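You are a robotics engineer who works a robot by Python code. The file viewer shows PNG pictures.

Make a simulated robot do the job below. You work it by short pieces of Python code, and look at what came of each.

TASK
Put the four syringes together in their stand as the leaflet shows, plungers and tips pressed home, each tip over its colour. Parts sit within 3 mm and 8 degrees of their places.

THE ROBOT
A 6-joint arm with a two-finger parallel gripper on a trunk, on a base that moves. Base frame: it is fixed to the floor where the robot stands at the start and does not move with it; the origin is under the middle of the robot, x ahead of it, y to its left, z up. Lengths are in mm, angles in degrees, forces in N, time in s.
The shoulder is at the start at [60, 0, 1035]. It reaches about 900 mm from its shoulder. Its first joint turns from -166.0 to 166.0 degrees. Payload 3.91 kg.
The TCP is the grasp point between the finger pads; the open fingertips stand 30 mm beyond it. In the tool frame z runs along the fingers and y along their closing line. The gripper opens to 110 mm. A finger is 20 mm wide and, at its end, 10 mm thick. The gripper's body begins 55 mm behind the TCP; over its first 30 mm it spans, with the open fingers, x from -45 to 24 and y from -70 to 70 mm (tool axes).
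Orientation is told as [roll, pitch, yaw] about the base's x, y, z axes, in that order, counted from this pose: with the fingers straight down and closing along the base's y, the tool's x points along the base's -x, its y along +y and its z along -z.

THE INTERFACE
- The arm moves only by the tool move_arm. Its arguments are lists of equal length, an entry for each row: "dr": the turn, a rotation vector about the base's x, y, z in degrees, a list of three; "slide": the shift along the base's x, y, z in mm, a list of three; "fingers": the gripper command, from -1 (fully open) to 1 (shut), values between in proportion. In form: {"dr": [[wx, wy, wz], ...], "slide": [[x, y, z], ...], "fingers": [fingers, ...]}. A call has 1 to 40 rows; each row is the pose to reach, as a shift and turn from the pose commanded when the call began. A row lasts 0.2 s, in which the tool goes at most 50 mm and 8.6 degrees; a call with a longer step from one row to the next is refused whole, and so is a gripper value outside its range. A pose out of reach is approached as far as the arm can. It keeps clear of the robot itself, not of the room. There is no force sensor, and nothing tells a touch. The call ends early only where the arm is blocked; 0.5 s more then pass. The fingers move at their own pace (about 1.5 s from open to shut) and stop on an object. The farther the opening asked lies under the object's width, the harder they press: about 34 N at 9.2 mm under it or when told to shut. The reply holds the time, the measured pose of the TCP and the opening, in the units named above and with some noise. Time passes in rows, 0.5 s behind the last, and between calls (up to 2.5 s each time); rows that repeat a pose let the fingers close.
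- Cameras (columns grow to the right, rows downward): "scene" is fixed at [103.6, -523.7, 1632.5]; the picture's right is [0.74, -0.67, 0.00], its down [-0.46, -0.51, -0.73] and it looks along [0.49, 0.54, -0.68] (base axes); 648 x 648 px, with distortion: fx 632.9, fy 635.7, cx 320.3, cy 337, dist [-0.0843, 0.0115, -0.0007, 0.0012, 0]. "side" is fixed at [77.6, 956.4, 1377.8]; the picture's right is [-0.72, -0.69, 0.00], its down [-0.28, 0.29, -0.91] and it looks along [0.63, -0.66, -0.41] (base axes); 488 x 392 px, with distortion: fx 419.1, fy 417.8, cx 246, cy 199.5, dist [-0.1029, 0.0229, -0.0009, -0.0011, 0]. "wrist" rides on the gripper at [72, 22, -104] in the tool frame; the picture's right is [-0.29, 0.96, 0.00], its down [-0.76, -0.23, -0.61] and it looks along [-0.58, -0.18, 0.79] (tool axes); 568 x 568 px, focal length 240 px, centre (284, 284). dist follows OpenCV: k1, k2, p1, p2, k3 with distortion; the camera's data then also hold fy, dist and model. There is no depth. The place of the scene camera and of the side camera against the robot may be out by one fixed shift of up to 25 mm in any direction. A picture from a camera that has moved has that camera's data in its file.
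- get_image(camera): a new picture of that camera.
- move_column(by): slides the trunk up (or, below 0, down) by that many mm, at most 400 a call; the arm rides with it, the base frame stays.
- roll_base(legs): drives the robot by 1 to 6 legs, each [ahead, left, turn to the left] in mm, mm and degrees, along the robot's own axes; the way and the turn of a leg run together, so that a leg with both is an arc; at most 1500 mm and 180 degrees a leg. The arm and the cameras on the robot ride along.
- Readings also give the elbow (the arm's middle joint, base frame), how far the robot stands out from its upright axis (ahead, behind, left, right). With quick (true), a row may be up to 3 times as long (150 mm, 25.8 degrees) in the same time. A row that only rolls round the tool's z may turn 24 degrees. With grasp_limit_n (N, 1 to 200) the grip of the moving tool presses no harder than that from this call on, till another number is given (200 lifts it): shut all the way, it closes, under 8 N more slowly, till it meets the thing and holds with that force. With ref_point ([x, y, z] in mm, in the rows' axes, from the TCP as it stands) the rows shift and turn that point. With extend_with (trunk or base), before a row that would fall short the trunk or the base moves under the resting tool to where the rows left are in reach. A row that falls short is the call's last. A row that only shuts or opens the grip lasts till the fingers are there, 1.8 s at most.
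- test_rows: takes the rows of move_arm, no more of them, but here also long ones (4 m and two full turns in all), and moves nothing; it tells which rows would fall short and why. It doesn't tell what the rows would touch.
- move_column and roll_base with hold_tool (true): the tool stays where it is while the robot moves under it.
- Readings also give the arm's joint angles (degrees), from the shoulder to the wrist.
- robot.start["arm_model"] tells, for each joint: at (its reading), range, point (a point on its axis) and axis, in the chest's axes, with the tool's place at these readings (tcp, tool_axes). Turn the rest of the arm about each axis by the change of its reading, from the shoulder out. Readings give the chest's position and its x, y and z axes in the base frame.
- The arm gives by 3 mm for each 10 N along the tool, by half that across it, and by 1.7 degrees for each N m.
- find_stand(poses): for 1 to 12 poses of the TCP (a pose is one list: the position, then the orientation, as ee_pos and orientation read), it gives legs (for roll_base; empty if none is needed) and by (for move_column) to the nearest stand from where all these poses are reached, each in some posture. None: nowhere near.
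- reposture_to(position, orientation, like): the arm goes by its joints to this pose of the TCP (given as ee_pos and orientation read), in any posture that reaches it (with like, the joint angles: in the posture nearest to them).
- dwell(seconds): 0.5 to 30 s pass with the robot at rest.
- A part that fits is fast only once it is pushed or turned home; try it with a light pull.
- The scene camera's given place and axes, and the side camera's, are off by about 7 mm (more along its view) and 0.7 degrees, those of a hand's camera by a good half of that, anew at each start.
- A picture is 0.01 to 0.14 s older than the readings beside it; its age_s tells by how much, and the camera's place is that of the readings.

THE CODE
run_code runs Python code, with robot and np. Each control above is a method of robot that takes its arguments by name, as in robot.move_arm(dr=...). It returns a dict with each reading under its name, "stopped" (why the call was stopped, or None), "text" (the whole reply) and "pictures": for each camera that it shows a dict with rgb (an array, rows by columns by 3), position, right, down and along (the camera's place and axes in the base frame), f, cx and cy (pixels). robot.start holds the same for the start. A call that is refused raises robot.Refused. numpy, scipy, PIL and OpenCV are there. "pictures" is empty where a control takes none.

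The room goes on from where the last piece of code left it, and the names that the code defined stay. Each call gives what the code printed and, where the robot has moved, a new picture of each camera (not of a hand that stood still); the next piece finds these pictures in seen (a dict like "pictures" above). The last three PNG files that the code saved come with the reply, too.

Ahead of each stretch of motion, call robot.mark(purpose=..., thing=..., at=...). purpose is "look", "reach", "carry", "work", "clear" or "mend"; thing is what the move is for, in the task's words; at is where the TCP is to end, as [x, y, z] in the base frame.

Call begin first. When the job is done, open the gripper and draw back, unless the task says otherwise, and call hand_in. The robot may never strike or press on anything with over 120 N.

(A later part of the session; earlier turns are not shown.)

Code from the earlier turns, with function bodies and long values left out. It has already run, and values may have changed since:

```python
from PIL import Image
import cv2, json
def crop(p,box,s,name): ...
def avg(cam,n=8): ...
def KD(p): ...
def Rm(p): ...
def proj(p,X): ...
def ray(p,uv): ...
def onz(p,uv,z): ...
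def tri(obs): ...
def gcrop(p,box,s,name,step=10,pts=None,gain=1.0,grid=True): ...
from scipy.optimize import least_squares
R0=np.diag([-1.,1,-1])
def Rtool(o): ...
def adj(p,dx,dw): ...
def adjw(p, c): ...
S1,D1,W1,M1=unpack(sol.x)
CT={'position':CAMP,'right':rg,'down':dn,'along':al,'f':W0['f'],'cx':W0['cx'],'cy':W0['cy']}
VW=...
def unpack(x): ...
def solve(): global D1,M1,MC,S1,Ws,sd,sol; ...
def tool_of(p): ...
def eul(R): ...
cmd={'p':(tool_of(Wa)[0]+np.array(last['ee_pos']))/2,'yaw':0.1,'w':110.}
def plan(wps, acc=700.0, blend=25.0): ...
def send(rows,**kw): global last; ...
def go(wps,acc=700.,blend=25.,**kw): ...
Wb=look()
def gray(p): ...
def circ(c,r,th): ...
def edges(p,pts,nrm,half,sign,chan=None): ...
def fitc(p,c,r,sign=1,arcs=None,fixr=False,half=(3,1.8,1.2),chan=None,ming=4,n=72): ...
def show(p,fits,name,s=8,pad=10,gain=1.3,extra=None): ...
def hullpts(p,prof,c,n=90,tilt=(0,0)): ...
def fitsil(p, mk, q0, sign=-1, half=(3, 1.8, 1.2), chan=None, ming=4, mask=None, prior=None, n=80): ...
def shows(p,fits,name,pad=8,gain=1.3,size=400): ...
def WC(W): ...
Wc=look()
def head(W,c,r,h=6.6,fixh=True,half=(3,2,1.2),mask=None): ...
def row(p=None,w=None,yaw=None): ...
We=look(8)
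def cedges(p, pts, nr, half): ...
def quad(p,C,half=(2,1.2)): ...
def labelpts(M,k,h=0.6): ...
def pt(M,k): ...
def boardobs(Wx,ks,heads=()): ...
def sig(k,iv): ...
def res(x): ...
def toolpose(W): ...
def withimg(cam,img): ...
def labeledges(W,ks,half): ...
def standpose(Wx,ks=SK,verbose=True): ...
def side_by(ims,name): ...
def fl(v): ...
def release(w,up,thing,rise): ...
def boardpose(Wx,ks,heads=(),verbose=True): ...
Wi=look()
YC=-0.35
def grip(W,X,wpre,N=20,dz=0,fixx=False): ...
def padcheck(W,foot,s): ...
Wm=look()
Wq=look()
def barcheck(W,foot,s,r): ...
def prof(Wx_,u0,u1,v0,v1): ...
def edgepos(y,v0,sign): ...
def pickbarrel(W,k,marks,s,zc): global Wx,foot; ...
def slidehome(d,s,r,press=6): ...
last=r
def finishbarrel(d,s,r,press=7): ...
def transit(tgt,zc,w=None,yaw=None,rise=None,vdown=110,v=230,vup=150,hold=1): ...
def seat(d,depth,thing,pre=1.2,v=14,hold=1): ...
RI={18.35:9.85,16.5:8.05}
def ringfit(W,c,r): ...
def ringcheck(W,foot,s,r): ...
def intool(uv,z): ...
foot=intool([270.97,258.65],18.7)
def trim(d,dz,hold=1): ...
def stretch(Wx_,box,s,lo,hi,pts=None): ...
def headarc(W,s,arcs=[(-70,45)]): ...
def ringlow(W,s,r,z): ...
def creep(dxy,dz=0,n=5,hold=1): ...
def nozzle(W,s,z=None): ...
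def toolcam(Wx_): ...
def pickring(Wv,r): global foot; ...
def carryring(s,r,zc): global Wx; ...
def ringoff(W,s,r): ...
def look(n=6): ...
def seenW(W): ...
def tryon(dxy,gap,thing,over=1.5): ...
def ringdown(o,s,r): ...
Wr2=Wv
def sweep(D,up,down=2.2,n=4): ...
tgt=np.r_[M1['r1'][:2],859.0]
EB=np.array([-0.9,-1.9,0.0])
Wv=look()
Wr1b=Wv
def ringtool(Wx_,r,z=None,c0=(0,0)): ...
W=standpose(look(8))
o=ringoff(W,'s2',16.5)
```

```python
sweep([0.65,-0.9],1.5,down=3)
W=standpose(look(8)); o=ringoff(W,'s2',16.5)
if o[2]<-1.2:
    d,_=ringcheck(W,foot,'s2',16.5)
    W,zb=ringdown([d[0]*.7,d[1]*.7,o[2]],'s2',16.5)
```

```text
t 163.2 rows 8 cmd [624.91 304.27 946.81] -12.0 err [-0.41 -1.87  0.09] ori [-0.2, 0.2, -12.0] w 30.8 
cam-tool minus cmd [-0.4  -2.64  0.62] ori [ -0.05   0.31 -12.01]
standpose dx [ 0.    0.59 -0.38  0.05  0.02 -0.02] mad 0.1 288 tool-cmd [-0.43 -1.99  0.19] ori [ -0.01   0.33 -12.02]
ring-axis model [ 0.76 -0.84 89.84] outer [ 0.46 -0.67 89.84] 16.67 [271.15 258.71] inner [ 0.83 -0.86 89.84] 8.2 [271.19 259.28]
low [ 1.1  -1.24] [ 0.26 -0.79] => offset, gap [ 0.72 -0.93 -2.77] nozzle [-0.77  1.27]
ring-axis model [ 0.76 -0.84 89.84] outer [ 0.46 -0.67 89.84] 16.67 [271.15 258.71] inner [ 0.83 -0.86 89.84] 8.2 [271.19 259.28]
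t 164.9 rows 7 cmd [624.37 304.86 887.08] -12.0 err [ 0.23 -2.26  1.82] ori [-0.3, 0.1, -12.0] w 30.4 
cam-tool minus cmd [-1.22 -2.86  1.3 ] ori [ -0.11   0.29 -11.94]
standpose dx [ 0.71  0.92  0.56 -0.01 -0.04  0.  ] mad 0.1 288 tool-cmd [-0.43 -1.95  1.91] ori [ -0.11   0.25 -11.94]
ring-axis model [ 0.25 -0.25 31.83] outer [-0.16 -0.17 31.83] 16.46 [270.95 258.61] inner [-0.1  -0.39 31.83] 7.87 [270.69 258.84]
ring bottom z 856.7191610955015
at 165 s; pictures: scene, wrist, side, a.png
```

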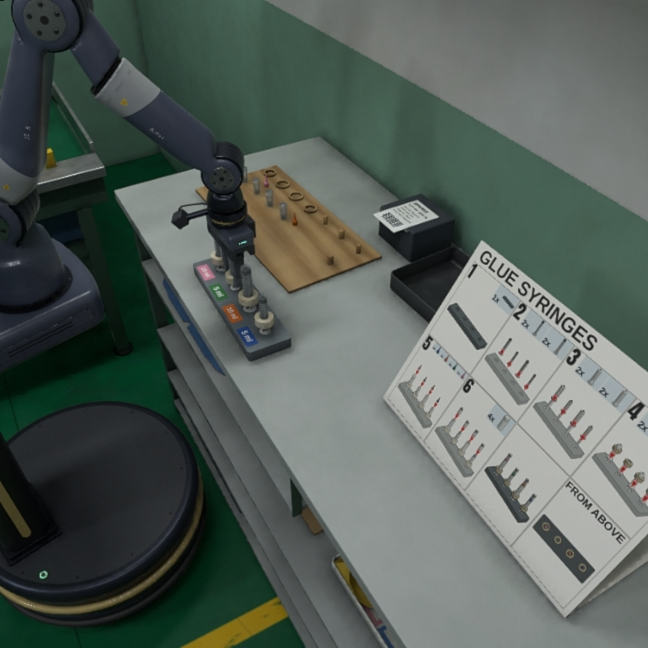

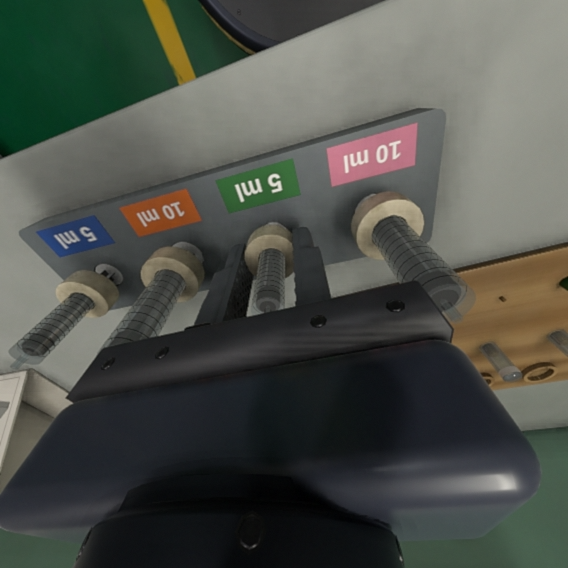

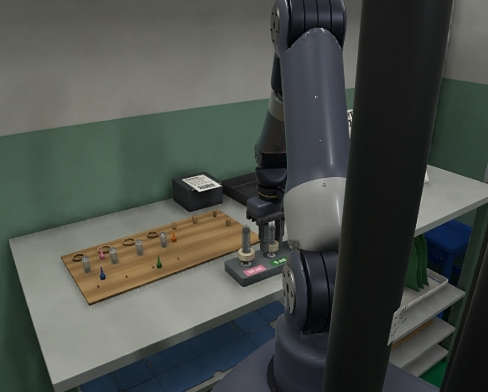

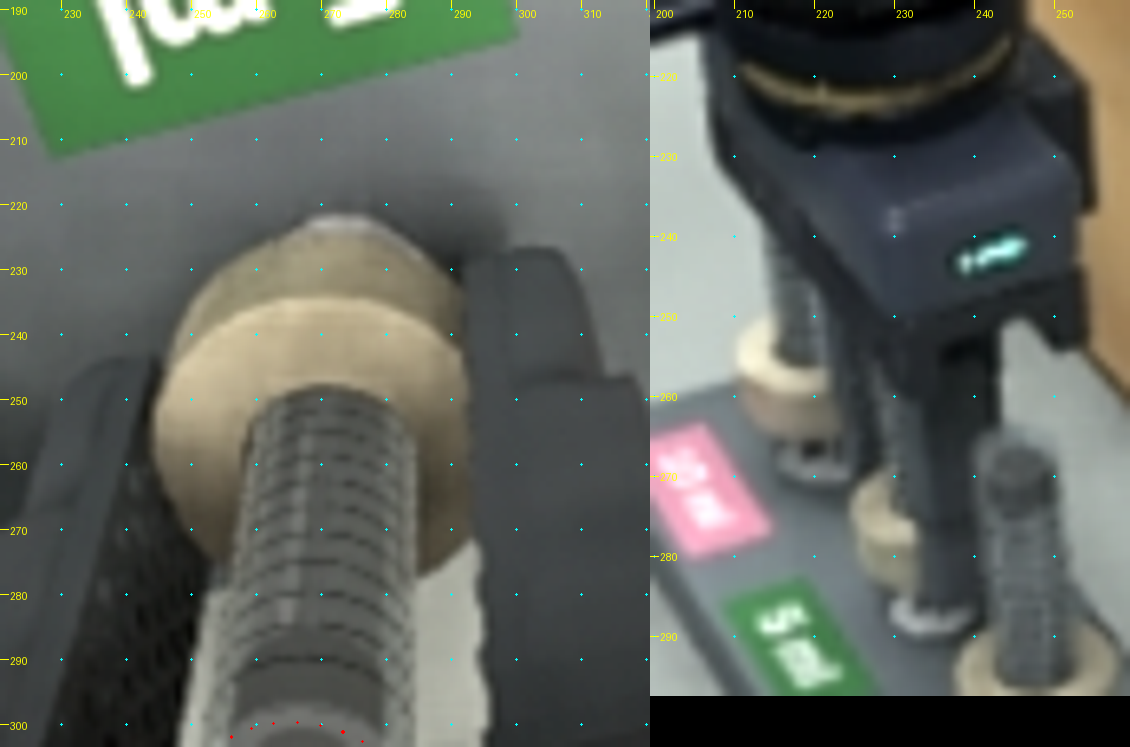

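```python
CAMS={}
def bp(Wx_,ks,extra={}):
    ob=boardobs(Wx_,ks); ob.update(extra); return ob
ims=[]
for Wx_,box in [(Wr1b,(165,205,225,265)),(Wr1b,(380,185,440,245)),(Wr2,(305,135,365,195)),(Wi,(475,62,545,132))]:
    ims.append(gcrop(Wx_,box,360/(box[2]-box[0]),None,gain=1.8,step=10))
side_by(ims,'a.png')
ims=[]
for Wx_,box in [(Wr1b,(410,245,490,325)),(Wr2,(450,220,540,310)),(Wm,(95,130,175,210)),(Wi,(195,95,260,160))]:
    ims.append(gcrop(Wx_,box,360/(box[2]-box[0]),None,gain=1.8,step=10))
side_by(ims,'b.png')
gcrop(Wr1b,(100,130,460,290),4,'c.png',gain=1.5,step=10)
```

```text
at 165 s; pictures: a.png, b.png, c.png
```

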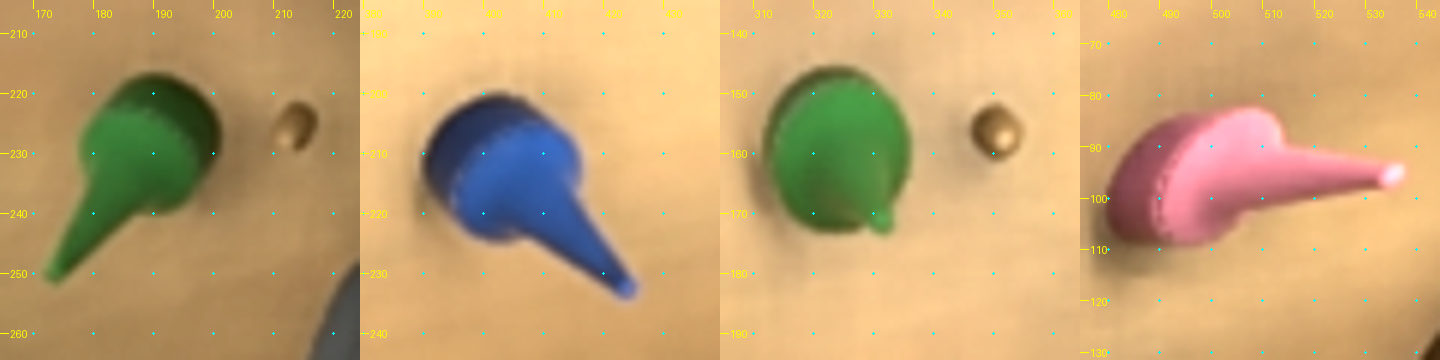

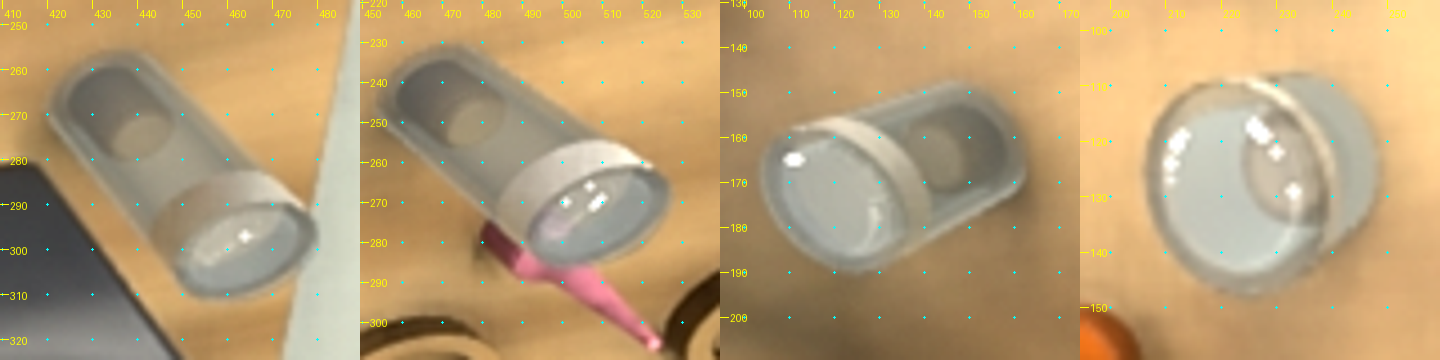

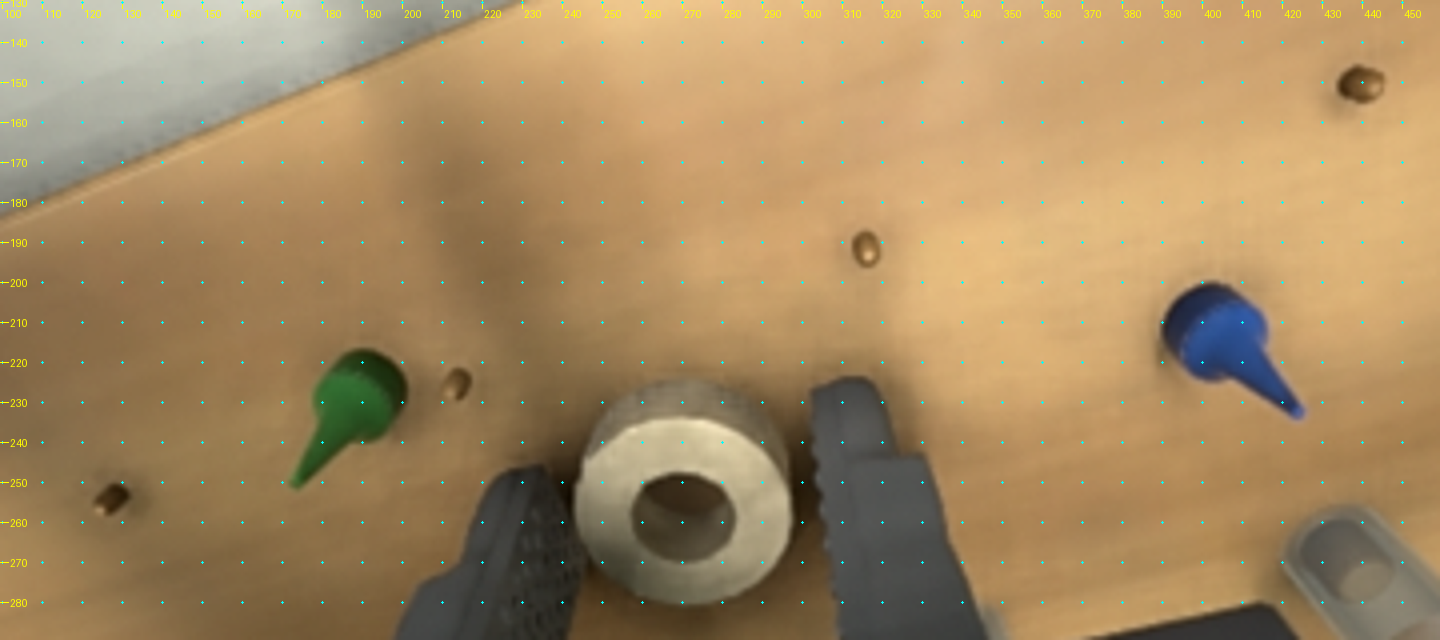

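```python
W=WC(Wr1b); fo=fitc(W,M1['r1'],16.6,1,chan=[0,0,1],half=(5,3,1.8,1.2))
VW.append((Wr1b,{'r1':tuple(fo['uv']),'d1':(439.6,150.5),'d2':(316.0,191.7),'d4':(127.4,254.3)}))
W=WC(Wr2); ob={k:tuple(fitc(W,M1[k],16.6,1,chan=[0,0,1],half=(5,3,1.8,1.2))['uv']) for k in('r1','r2')}; ob.update({'d2':(489.2,108.2),'d4':(238.4,196.8)}); VW.append((Wr2,ob))
VW.append((Wm,boardobs(Wm,['r1'],['p1h','p2h'])))
Mold={k:v.copy() for k,v in M1.items()}; MCold=MC.copy()
solve(); print({k:M1[k]-Mold[k] for k in ('s1','s4','r1','r2','tb','tg','d1')}); print(M1['d1'],M1['d2'],M1['d4'])
def camof(Wx_): return [W for W,(v,ob) in zip(Ws,VW) if v is Wx_][0]
from scipy.spatial import ConvexHull
def pieces(p,prof,c,tilt=(0,0)):
    th=np.linspace(0,2*np.pi,64,endpoint=False); out=[]
    for pc in prof:
        P=np.concatenate([proj(p,circ([c[0]+tilt[0]*dz,c[1]+tilt[1]*dz,c[2]+dz],r,th)) for dz,r in pc]); h=ConvexHull(P); out.append((P[h.vertices],h.equations))
    return out
def sdist(pcs,E): return np.min([(E@eq[:,:2].T+eq[:,2]).max(1) for V,eq in pcs],0)
def outline(pcs,step=1.2):
    Ps=[];Ns=[]
    for i,(V,eq) in enumerate(pcs):
        V=np.r_[V,V[:1]]; L=np.r_[0,np.cumsum(np.linalg.norm(np.diff(V,axis=0),axis=1))]; s=np.arange(0,L[-1],step)
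        pts=np.c_[np.interp(s,L,V[:,0]),np.interp(s,L,V[:,1])]; nr=eq[(pts@eq[:,:2].T+eq[:,2]).argmax(1),:2]
        oth=[q for j,q in enumerate(pcs) if j!=i]; m=sdist(oth,pts)>0.6 if oth else np.ones(len(pts),bool)
        Ps.append(pts[m]);Ns.append(nr[m])
    return np.concatenate(Ps),np.concatenate(Ns)
def fitmulti(items,q0,prior,half=(3,2,1.2),ming=6):
    # items: list of (camera, mk(q)->(prof,c,tilt), mask or None)
    q=np.array(q0,float); q0=q.copy()
    for h in half:
        Es=[]
        for p,mk,mask in items:
            pts,nr=outline(pieces(p,*mk(q))); E,g=cedges(p,pts,nr,h); m=g>ming
            if mask is not None: m&=mask(pts,nr)
            Es.append(E[m])
        def f(x):
            r=np.concatenate([sdist(pieces(p,*mk(x)),E) for (p,mk,_),E in zip(items,Es)]); r=np.sign(r)*np.sqrt(.3**2*np.log1p((r/.3)**2))
            return np.r_[r/.3,(x-q0)/prior]
        s=least_squares(f,q,x_scale=np.minimum(prior,1),max_nfev=25); q=s.x
    return q,float(np.median(np.abs(s.fun[:-len(q)]))*.3),[len(E) for E in Es]
def showm(items,q,name,size=350,gain=1.6):
    ims=[]
    for p,mk,_ in items:
        pts,_n=outline(pieces(p,*mk(q)),2); u,v=(pts.max(0)+pts.min(0))/2; h=int((pts.max(0)-pts.min(0)).max()/2+8)
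        ims.append(gcrop(p,(int(u)-h,int(v)-h,int(u)+h,int(v)+h),size/(2*h),None,pts=pts,grid=False,gain=gain))
    nc=min(4,len(ims)); out=Image.new('RGB',(size*nc,size*((len(ims)+nc-1)//nc)))
    for i,im in enumerate(ims): out.paste(im,(size*(i%nc),size*(i//nc)))
    if name: out.save(name)
    return out
def tipprof(s): return [[(0,s[0]),(s[1],s[0]),(s[2],s[3])],[(s[2],s[3]),(s[4],s[5])]]
TK=['tb','tg','to','tp']
def mkt(i): return lambda q:(tipprof(q[9:15]),[q[2*i],q[2*i+1],q[8]],(0,0))
items=[(camof(Wr1b),mkt(0),None),(camof(Wm),mkt(0),None),(camof(Wr1b),mkt(1),None),(camof(Wr2),mkt(1),None),(camof(Wi),mkt(2),None),(camof(We),mkt(2),None),(camof(Wc),mkt(2),None),(camof(Wi),mkt(3),None),(camof(Wm),mkt(3),None),(camof(Wq),mkt(3),None),(camof(Wc),mkt(3),None)]
q0=np.r_[np.concatenate([M1[k][:2] for k in TK]),825.5,6,8,11.5,3,32,1]
qT,mad,ns=fitmulti(items,q0,np.r_[[2]*8,2,1,3,3,1,4,.5],half=(4,3,2,1.2)); print(qT,mad,ns); showm(items,qT,'a.png')
```

```text
cost 94.4751147906551 565 [  4.32   6.09 -20.06  -3.34   1.09  -4.66  -0.31   0.22  -0.09   3.98  -0.19   1.7   -0.02   0.07  -0.6    8.14   1.18  -5.56   0.11  -0.11  -0.27]
mount [ 8.14  1.18 -5.56  0.11 -0.11 -0.27] [0.31 0.34 0.82 0.05 0.05 0.05]
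{'s1': array([-0.02,  0.04, -0.07]), 's4': array([-0.11,  0.06, -0.06]), 'r1': array([ 0.01, -0.05, -0.15]), 'r2': array([-0.03, -0.05, -0.14]), 'tb': array([ 0.11, -0.03,  0.02]), 'tg': array([ 0.04, -0.  ,  0.02]), 'd1': array([ 0.09, -0.01,  0.34])}
[819.64 645.82 827.04] [808.22 581.87 827.05] [784.82 454.14 827.05]
[842.69 621.47 790.46 505.   862.3  406.2  919.35 579.77 824.87   5.81   8.96  13.32   2.84  31.85   0.7 ] 0.17338937582306777 [89, 104, 84, 67, 64, 53, 63, 108, 55, 31, 53]
at 165 s; pictures: a.png
```

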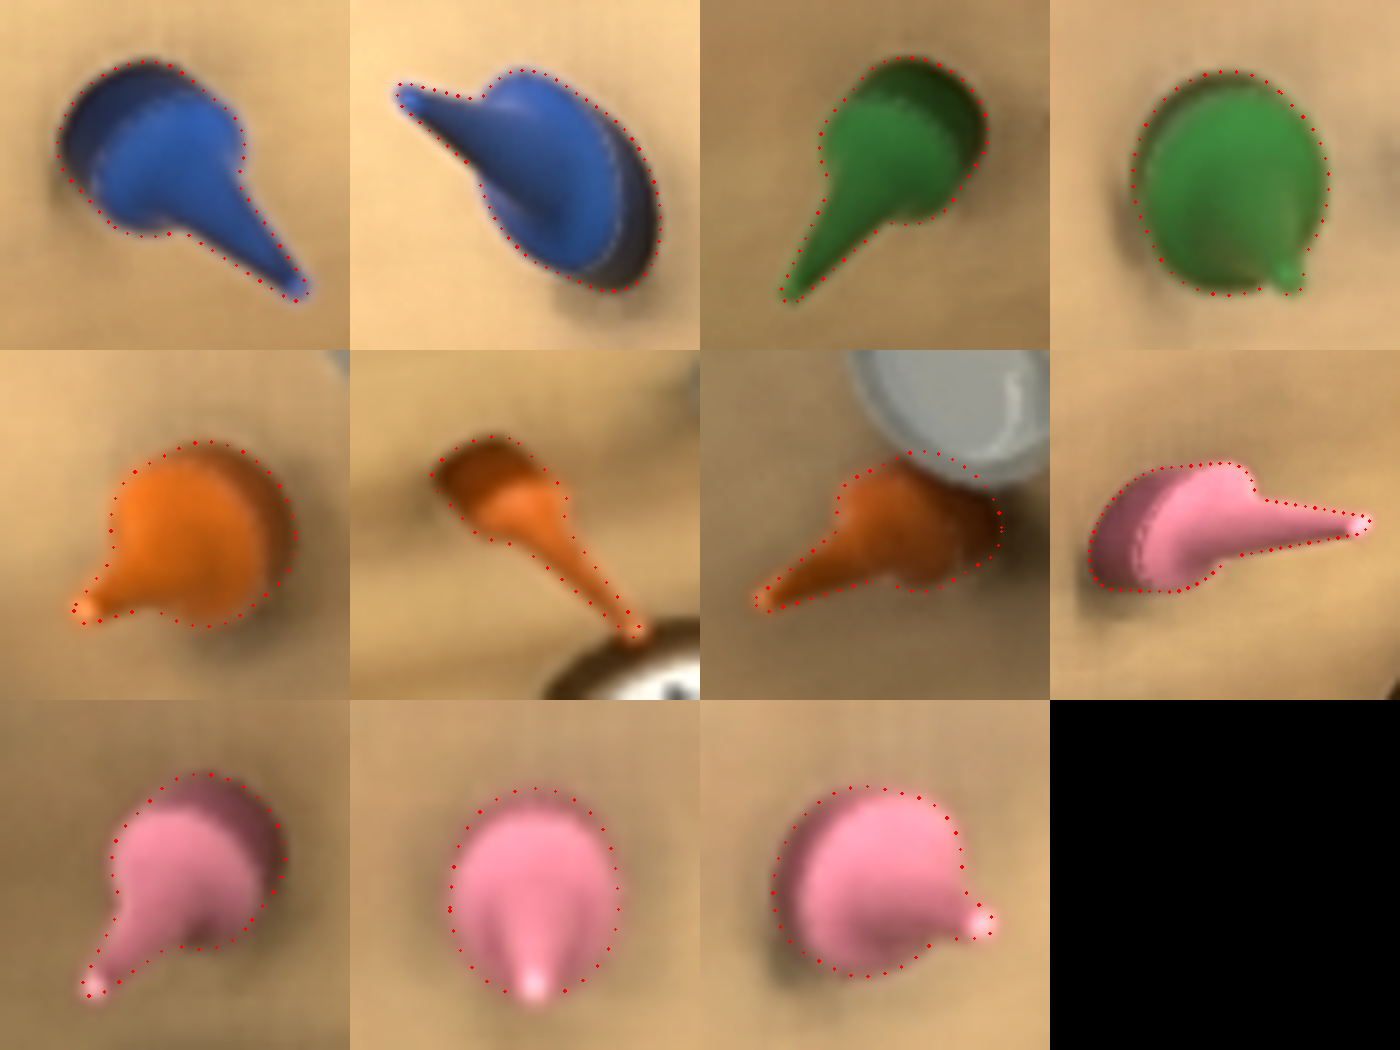

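```python
ZB=qT[8]; TS=qT[9:15]; SH={}
for i,k in enumerate(TK): SH[k]=(tipprof(TS),np.array([qT[2*i],qT[2*i+1],ZB]))
def capprof(s): return [[(0,s[0]),(s[1],s[0])],[(s[1],s[2]),(s[3],s[2])]]
CK=['c1','c2','c3','c4']
def mkc(i): return lambda q:(capprof(q[9:13]),[q[2*i],q[2*i+1],q[8]],(0,0))
Wb_,Wc_,Wi_,Wm_,Wq_,W1b,W2b=[camof(w) for w in (Wb,Wc,Wi,Wm,Wq,Wr1b,Wr2)]
items=[(W1b,mkc(0),None),(Wm_,mkc(0),None),(Wb_,mkc(0),None),(Wq_,mkc(0),None),(W2b,mkc(1),None),(Wm_,mkc(1),None),(Wc_,mkc(1),None),(Wm_,mkc(2),None),(Wq_,mkc(2),None),(Wi_,mkc(2),None),(Wq_,mkc(3),None),(Wi_,mkc(3),None),(Wc_,mkc(3),None),(camof(We),mkc(3),None)]
q0=np.r_[np.concatenate([M1[k][:2] for k in CK]),825,7.7,31,8.2,38]
qC,mad,ns=fitmulti(items,q0,np.r_[[2]*8,.5,1,3,1,3],half=(3,2,1.2),ming=4); print(qC,mad,ns); showm(items,qC,'a.png',size=300)
for i,k in enumerate(CK): SH[k]=(capprof(qC[9:13]),np.array([qC[2*i],qC[2*i+1],qC[8]]))
```

```text
[893.49 632.23 881.81 568.24 870.11 504.45 858.42 440.61 824.7    8.15  31.     8.32  37.21] 0.20523998778072863 [111, 89, 102, 100, 139, 112, 95, 121, 103, 112, 116, 96, 99, 65]
at 165 s; pictures: a.png
```

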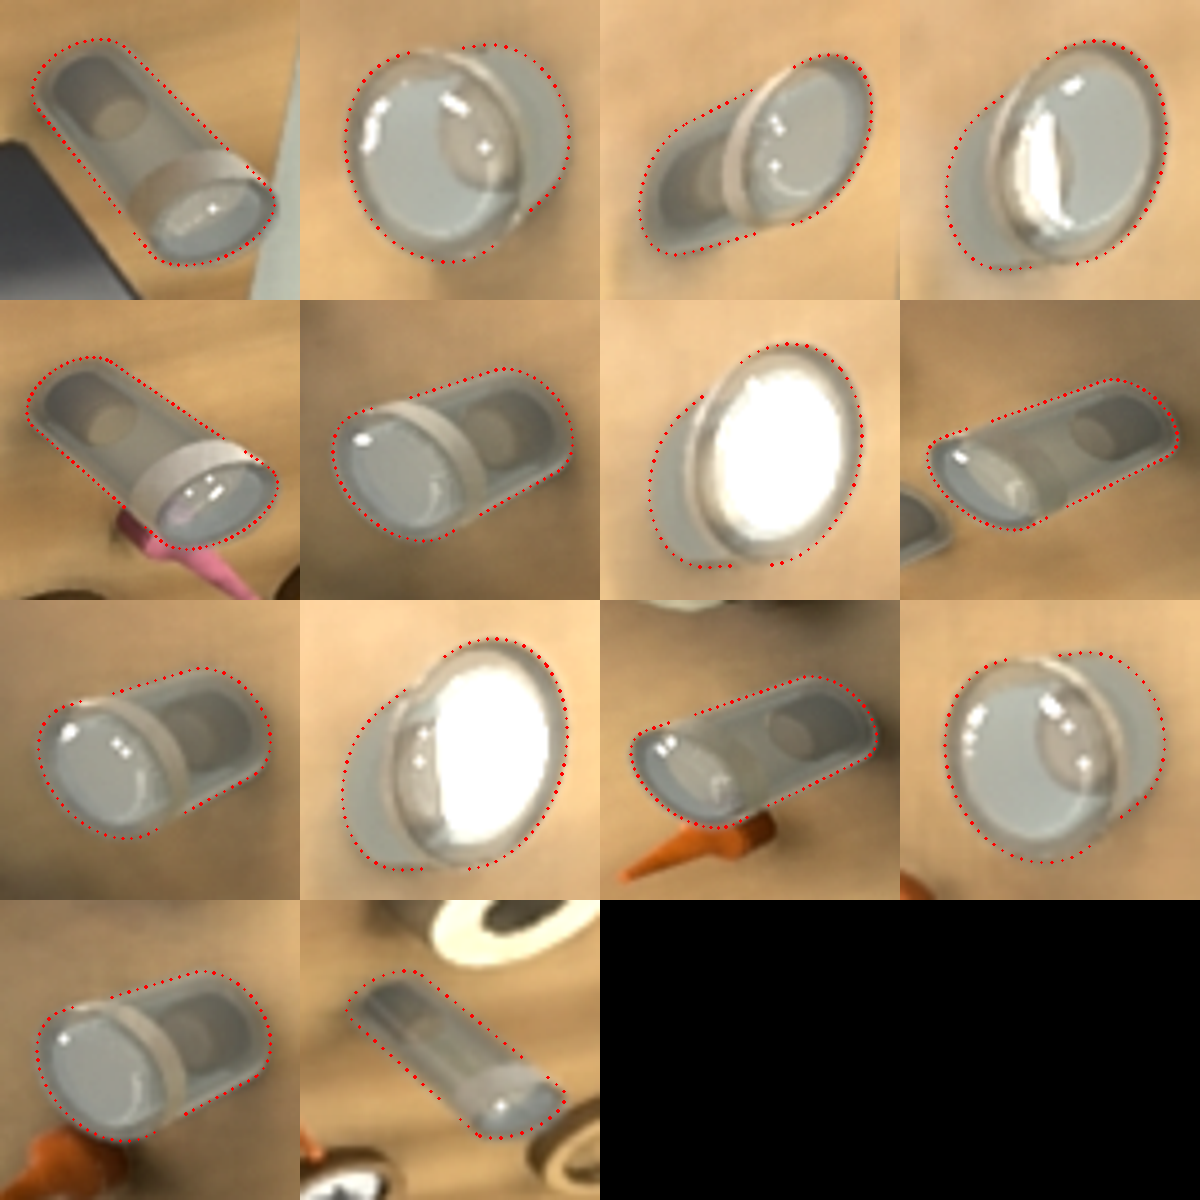

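```python
def mko(i): return lambda q:([[(0,q[8+(i in(1,2))]),(q[10],q[8+(i in(1,2))])]],[q[2*i],q[2*i+1],ZB],(0,0))
V3=[W for W,(v,ob) in zip(Ws,VW) if 'b4f' in ob and 'r3' in ob][-1]
items=[(Wq_,mko(0),None),(Wb_,mko(0),None),(Wm_,mko(0),None),(Wi_,mko(1),None),(Wm_,mko(1),None),(Wb_,mko(1),None),(Wi_,mko(2),None),(Wq_,mko(2),None),(Wm_,mko(2),None),(Wq_,mko(3),None),(Wm_,mko(3),None),(V3,mko(3),None)]
q0=np.r_[np.concatenate([M1[k][:2] for k in ('p1f','p2f','p3f','p4f')]),14.7,16.7,4]
qO,mad,ns=fitmulti(items,q0,np.r_[[1]*8,1.5,1.5,2],half=(2,1.5,1.2),ming=4); print(qO,mad,ns); showm(items,qO,'a.png',size=300)
for i in range(4): SH['o%d'%(i+1)]=(mko(i)(qO)[0],np.array(mko(i)(qO)[1]))
d3=(M1['d2']+M1['d4'])/2
def mkd(i): return lambda q:([[(0,q[8]),(q[9]-1,q[8]),(q[9],q[8]*.55)]],[q[2*i],q[2*i+1],ZB],(0,0))
items=[(W1b,mkd(i),None) for i in range(4)]+[(W2b,mkd(i),None) for i in (1,2,3)]+[(Wb_,mkd(3),None)]
qD,mad,ns=fitmulti(items,np.r_[M1['d1'][:2],M1['d2'][:2],d3[:2],M1['d4'][:2],2,4.5],np.r_[[1]*8,1,2],half=(2,1.5,1.2),ming=4); print(qD,mad,ns); showm(items,qD,'b.png',size=250)
for i in range(4): SH['d%d'%(i+1)]=(mkd(i)(qD)[0],np.array(mkd(i)(qD)[1]))
print('peg rel. green tip',SH['d3'][1]-SH['tg'][1])
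```

```text
[963.75 620.28 950.67 555.76 940.48 492.3  927.   427.98  15.34  17.48   1.96] 0.18959434301832653 [107, 86, 49, 102, 67, 64, 128, 48, 68, 70, 71, 91]
[819.83 645.94 808.14 581.83 796.45 517.96 784.73 454.04   1.81   5.35] 0.09209047836480704 [28, 18, 20, 20, 34, 24, 18, 23]
peg rel. green tip [ 5.99 12.96  0.  ]
at 165 s; pictures: a.png, b.png
```

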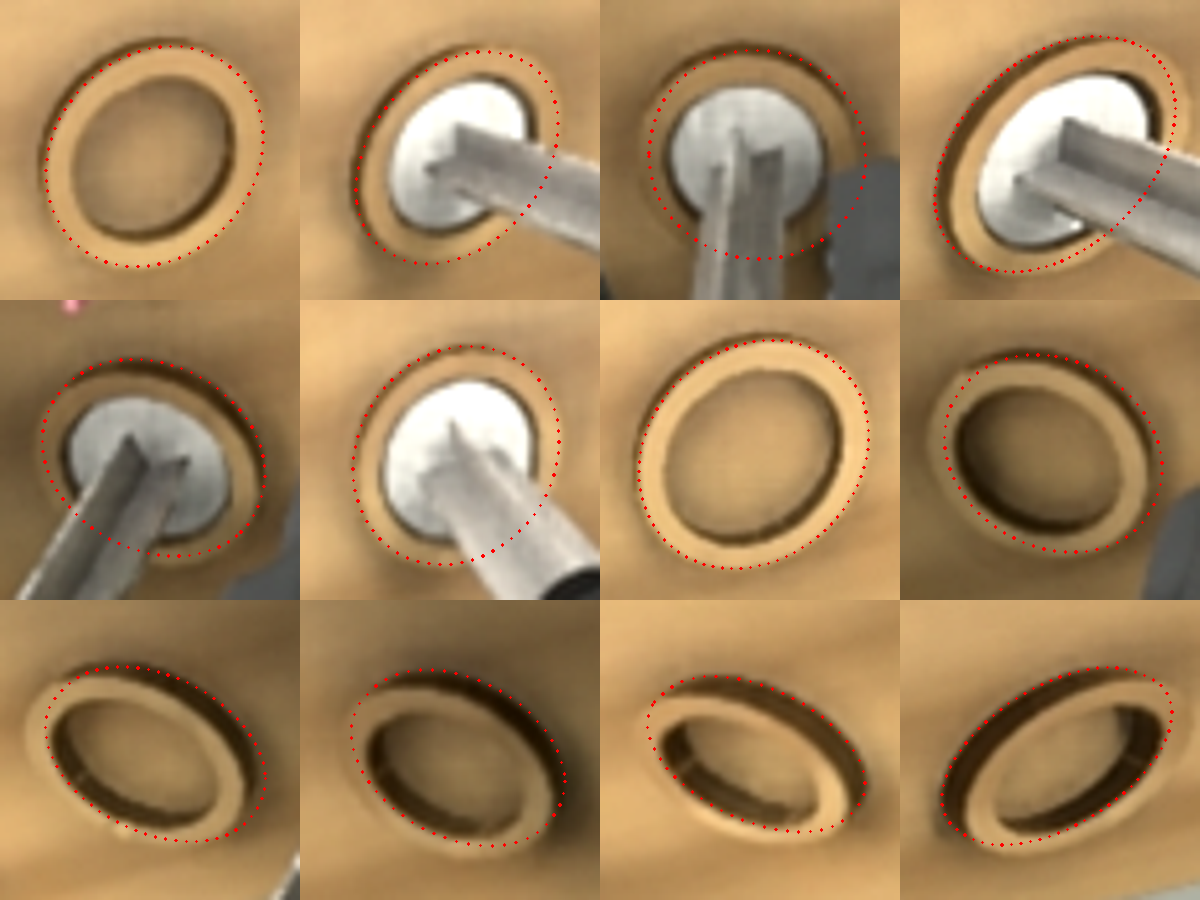

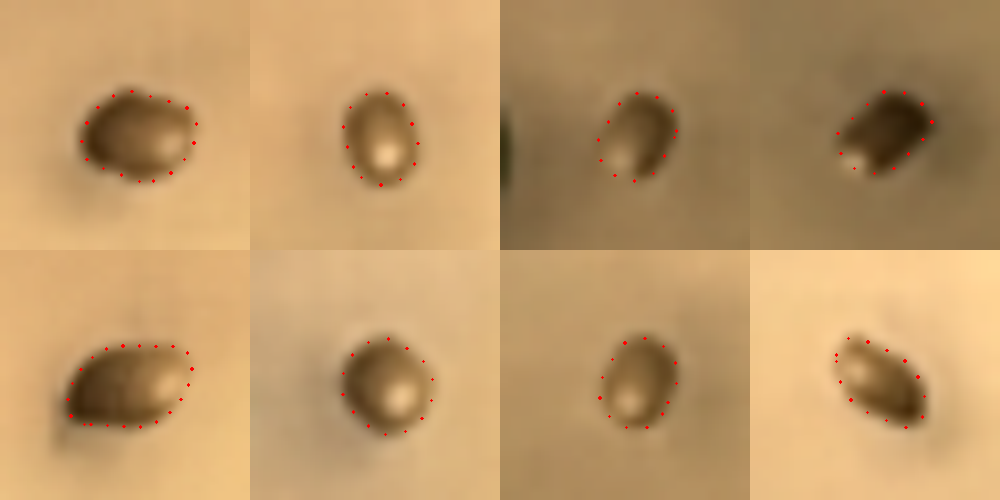

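```python
for k in ('o1','o2','o3','o4'): SH.pop(k)
BODY=np.array([(0,505),(64,398),(103,345),(419,278),(457,326),(545,470),(545,568),(0,568)],np.float32)
def gripmask(w):
    Cc=adjw(CT,MC); m=np.zeros((568,568),np.uint8); cv2.fillPoly(m,[np.round(BODY).astype(np.int32)],1)
    for sg in (-1,1):
        for z0,z1,t in [(30,12,10),(13,-55,17)]:
            P=proj(Cc,[[x,sg*(w/2+y),z] for x in(-10,10) for y in(0,t) for z in(z0,z1)]); cv2.fillConvexPoly(m,cv2.convexHull(np.round(P).astype(np.int32)),1)
    m=cv2.dilate(m,np.ones((5,5),np.uint8)); m[:4]=1;m[-4:]=1;m[:,:4]=1;m[:,-4:]=1
    return lambda pts,nr=None: m[np.clip(np.round(pts[:,1]).astype(int),0,567),np.clip(np.round(pts[:,0]).astype(int),0,567)]==0
def shapepose(Wx_,ks,w,name='b.png'):
    W0_=WC(Wx_); mask=gripmask(w); x=np.zeros(6); ks=[k for k in ks if ((SH[k][1]-W0_['position'])@W0_['along']>40) and mask(outline(pieces(W0_,*SH[k]))[0]).mean()>.45]
    for h in (4,2.5,1.5,1.2):
        W=adj(W0_,x[:3],x[3:]); Es=[]
        for k in ks:
            pts,nr=outline(pieces(W,*SH[k])); E,g=cedges(W,pts,nr,h); Es.append(E[(g>5)&mask(pts)])
        def f(x):
            W=adj(W0_,x[:3],x[3:]); r=np.concatenate([sdist(pieces(W,*SH[k]),E) for k,E in zip(ks,Es) if len(E)]); r=np.sign(r)*np.sqrt(.3**2*np.log1p((r/.3)**2))
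            return np.r_[r/.5,x/[.7,.7,.7,.08,.08,.08]]
        s=least_squares(f,x,max_nfev=12); x=s.x
    W=adj(W0_,x[:3],x[3:]); W['tp'],W['R']=toolpose(W); sdv=np.sqrt(np.diag(np.linalg.inv(s.jac.T@s.jac)))
    print('shapepose',ks,'dx',x,'sd',sdv[:3],'tool-cmd',W['tp']-Wx_['cmd']['p'],'ori',eul(W['R']))
    if name: gcrop(W,(0,0,568,340),2.4,name,grid=False,gain=1.4,pts=np.concatenate([outline(pieces(W,*SH[k]),2.5)[0] for k in ks]))
    return W
release(44,1.7,'small ring',105)
tgt=np.r_[SH['tb'][1][:2],858.3]; EB=np.array([-1.3,-1.7,-0.2])
robot.mark(purpose='reach',thing='blue tip',at=fl(tgt))
transit(tgt-EB,(995,940),w=25,vdown=90)
Wv=look(); W=shapepose(Wv,list(SH),25); print('tip in tool',W['R'].T@(SH['tb'][1]-W['tp']))
```

```text
t 165.6 rows 2 cmd [624.37 304.86 888.78] -12.0 err [-0.37 -1.26 -0.48] ori [-0.3, 0.1, -12.0] w 43.4 
t 169.5 rows 18 cmd [843.99 623.17 858.5 ] -12.0 err [-0.59 -0.87 -0.9 ] ori [-0.1, -0.2, -12.1] w 25.0 
cam-tool minus cmd [-0.37 -2.13  0.2 ] ori [ -0.09   0.11 -12.05]
shapepose ['tb', 'tg', 'to', 'd1', 'd2', 'd3', 'd4'] dx [-0.36  0.74 -0.35  0.03 -0.02 -0.03] sd [0.18 0.12 0.2 ] tool-cmd [-0.73 -1.36 -0.16] ori [ -0.05   0.1  -12.08]
tip in tool [ 0.43 -0.42 33.47]
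at 170 s; pictures: scene, wrist, side, b.png
```

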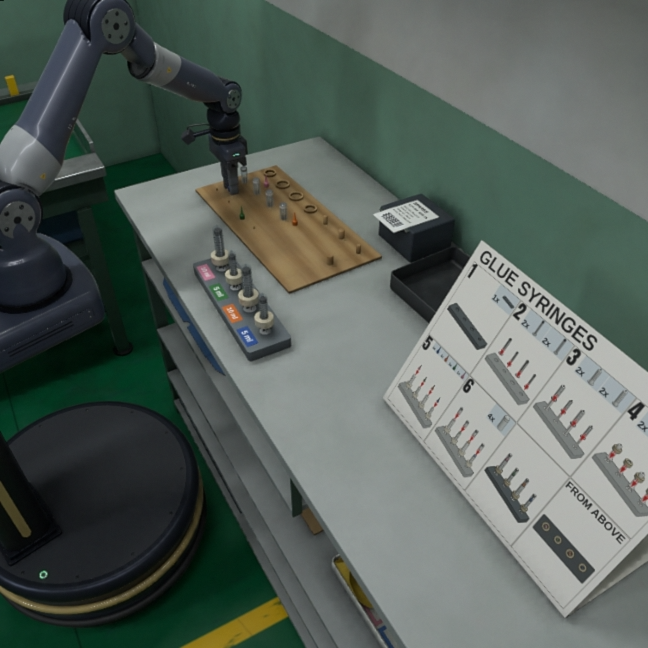

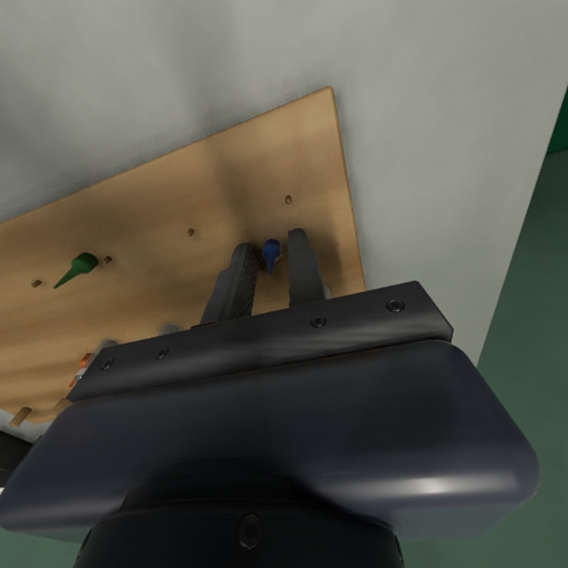

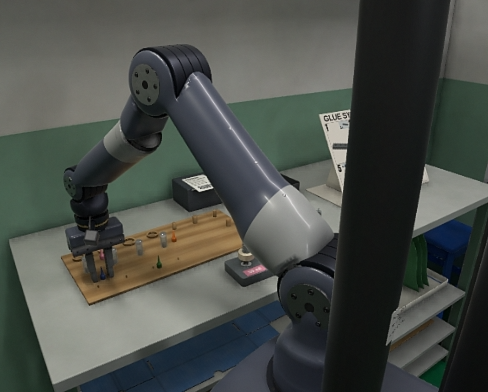

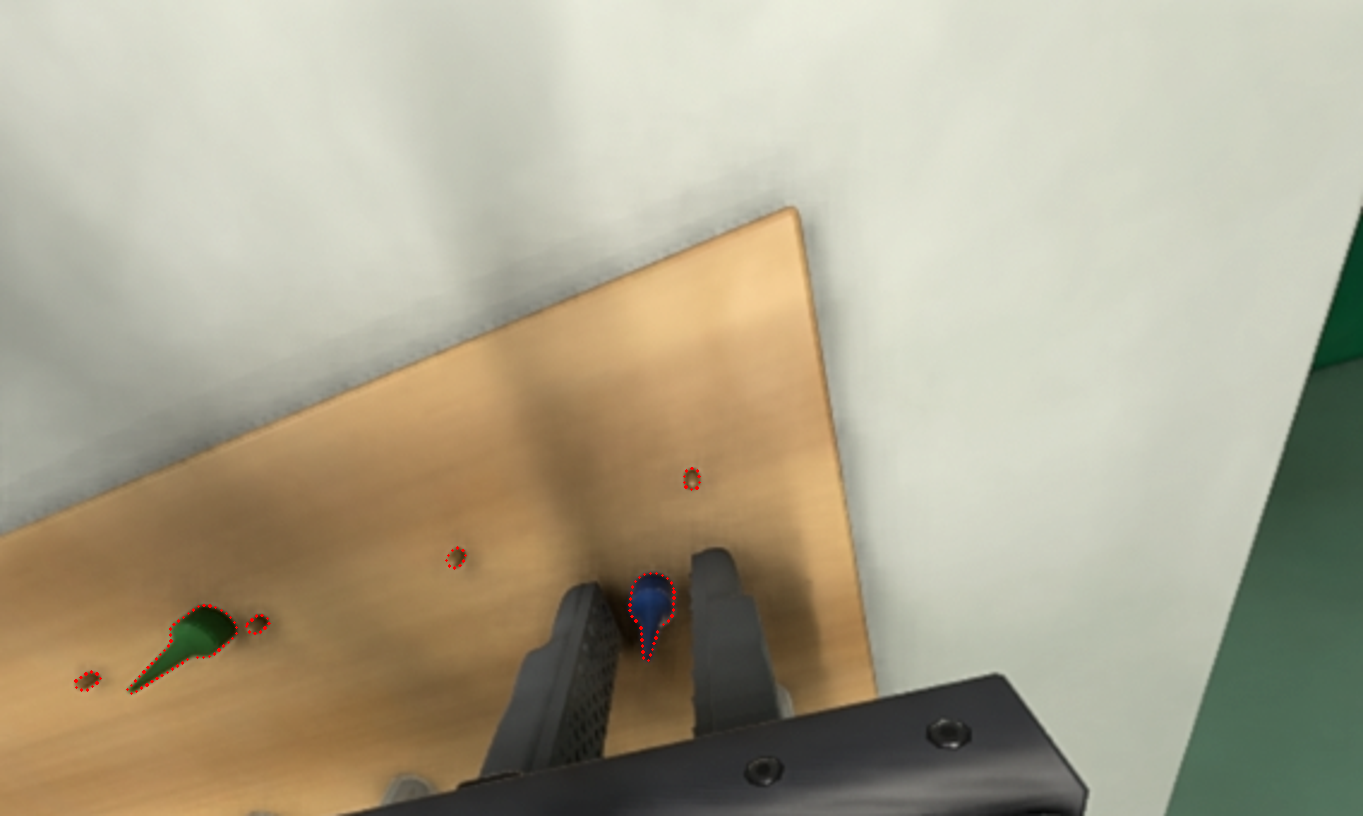

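```python
def heldfit(Wx_,prof,z,w,c0=(0,-0.35),name='a.png',ptilt=0.05,gain=2.0,ming=5):
    T=toolcam(Wx_); Cc=adjw(CT,MC)
    m=np.zeros((568,568),np.uint8); P=proj(Cc,[[x,w/2+y,zz] for x in(-10,10) for y in(0,10) for zz in(30,-55)]); cv2.fillConvexPoly(m,cv2.convexHull(np.round(P).astype(np.int32)),1)
    cv2.fillPoly(m,[np.round(BODY).astype(np.int32)],1); m=cv2.dilate(m,np.ones((3,3),np.uint8))
    mask=lambda pts,nr=None: m[np.round(pts[:,1]).astype(int),np.round(pts[:,0]).astype(int)]==0
    items=[(T,lambda q:(prof,[-q[0],q[1],-z],(-q[2],q[3])),mask)]
    q,mad,ns=fitmulti(items,[c0[0],c0[1],0,0],np.array([2,1,ptilt,ptilt]),half=(3,2,1.5,1.2),ming=ming)
    print('held: base',q[:2],'lean deg',np.degrees(q[2:]),'mad',round(mad,2),ns)
    if name: showm(items,q,name,size=600,gain=gain)
    return np.array([q[0],q[1],z]),q[2:]
def griptip(W,k,others,dx=0.):
    global foot,Wg_
    q=W['R'].T@(SH[k][1]-W['tp']); p=cmd['p']+W['R']@np.array([q[0]-dx,q[1]-YC,0])-[0,0,q[2]-31.9]
    send([row(p,19),row(p,0),row(p,0)],grasp_limit_n=22)
    Wg_=look(8); W=shapepose(Wg_,others,last['gripper_width']); z=(W['R'].T@(SH[k][1]-W['tp'])); print('where it stood, in tool',z)
    foot,lean=heldfit(Wg_,SH[k][0],z[2],last['gripper_width'],c0=z[:2]); return W
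W=griptip(W,'tb',[k for k in SH if k!='tb'])
```

```text
t 170.8 rows 3 cmd [843.56 623.19 856.94] -12.0 err [-0.36 -1.09  0.36] ori [0.0, -0.1, -12.1] w 10.8 
cam-tool minus cmd [-1.42 -1.35  1.27] ori [  0.12   0.12 -12.11]
shapepose ['tg', 'd1', 'd2', 'd3', 'd4'] dx [ 0.76 -0.37 -0.11 -0.01 -0.03  0.05] sd [0.2  0.16 0.24] tool-cmd [-0.57 -1.68  1.2 ] ori [  0.11   0.09 -12.06]
where it stood, in tool [ 0.23 -0.16 33.26]
held: base [ 0.15 -0.27] lean deg [ 0.18 -0.21] mad 0.1 [37]
at 171 s; pictures: scene, wrist, side, b.png, a.png
```

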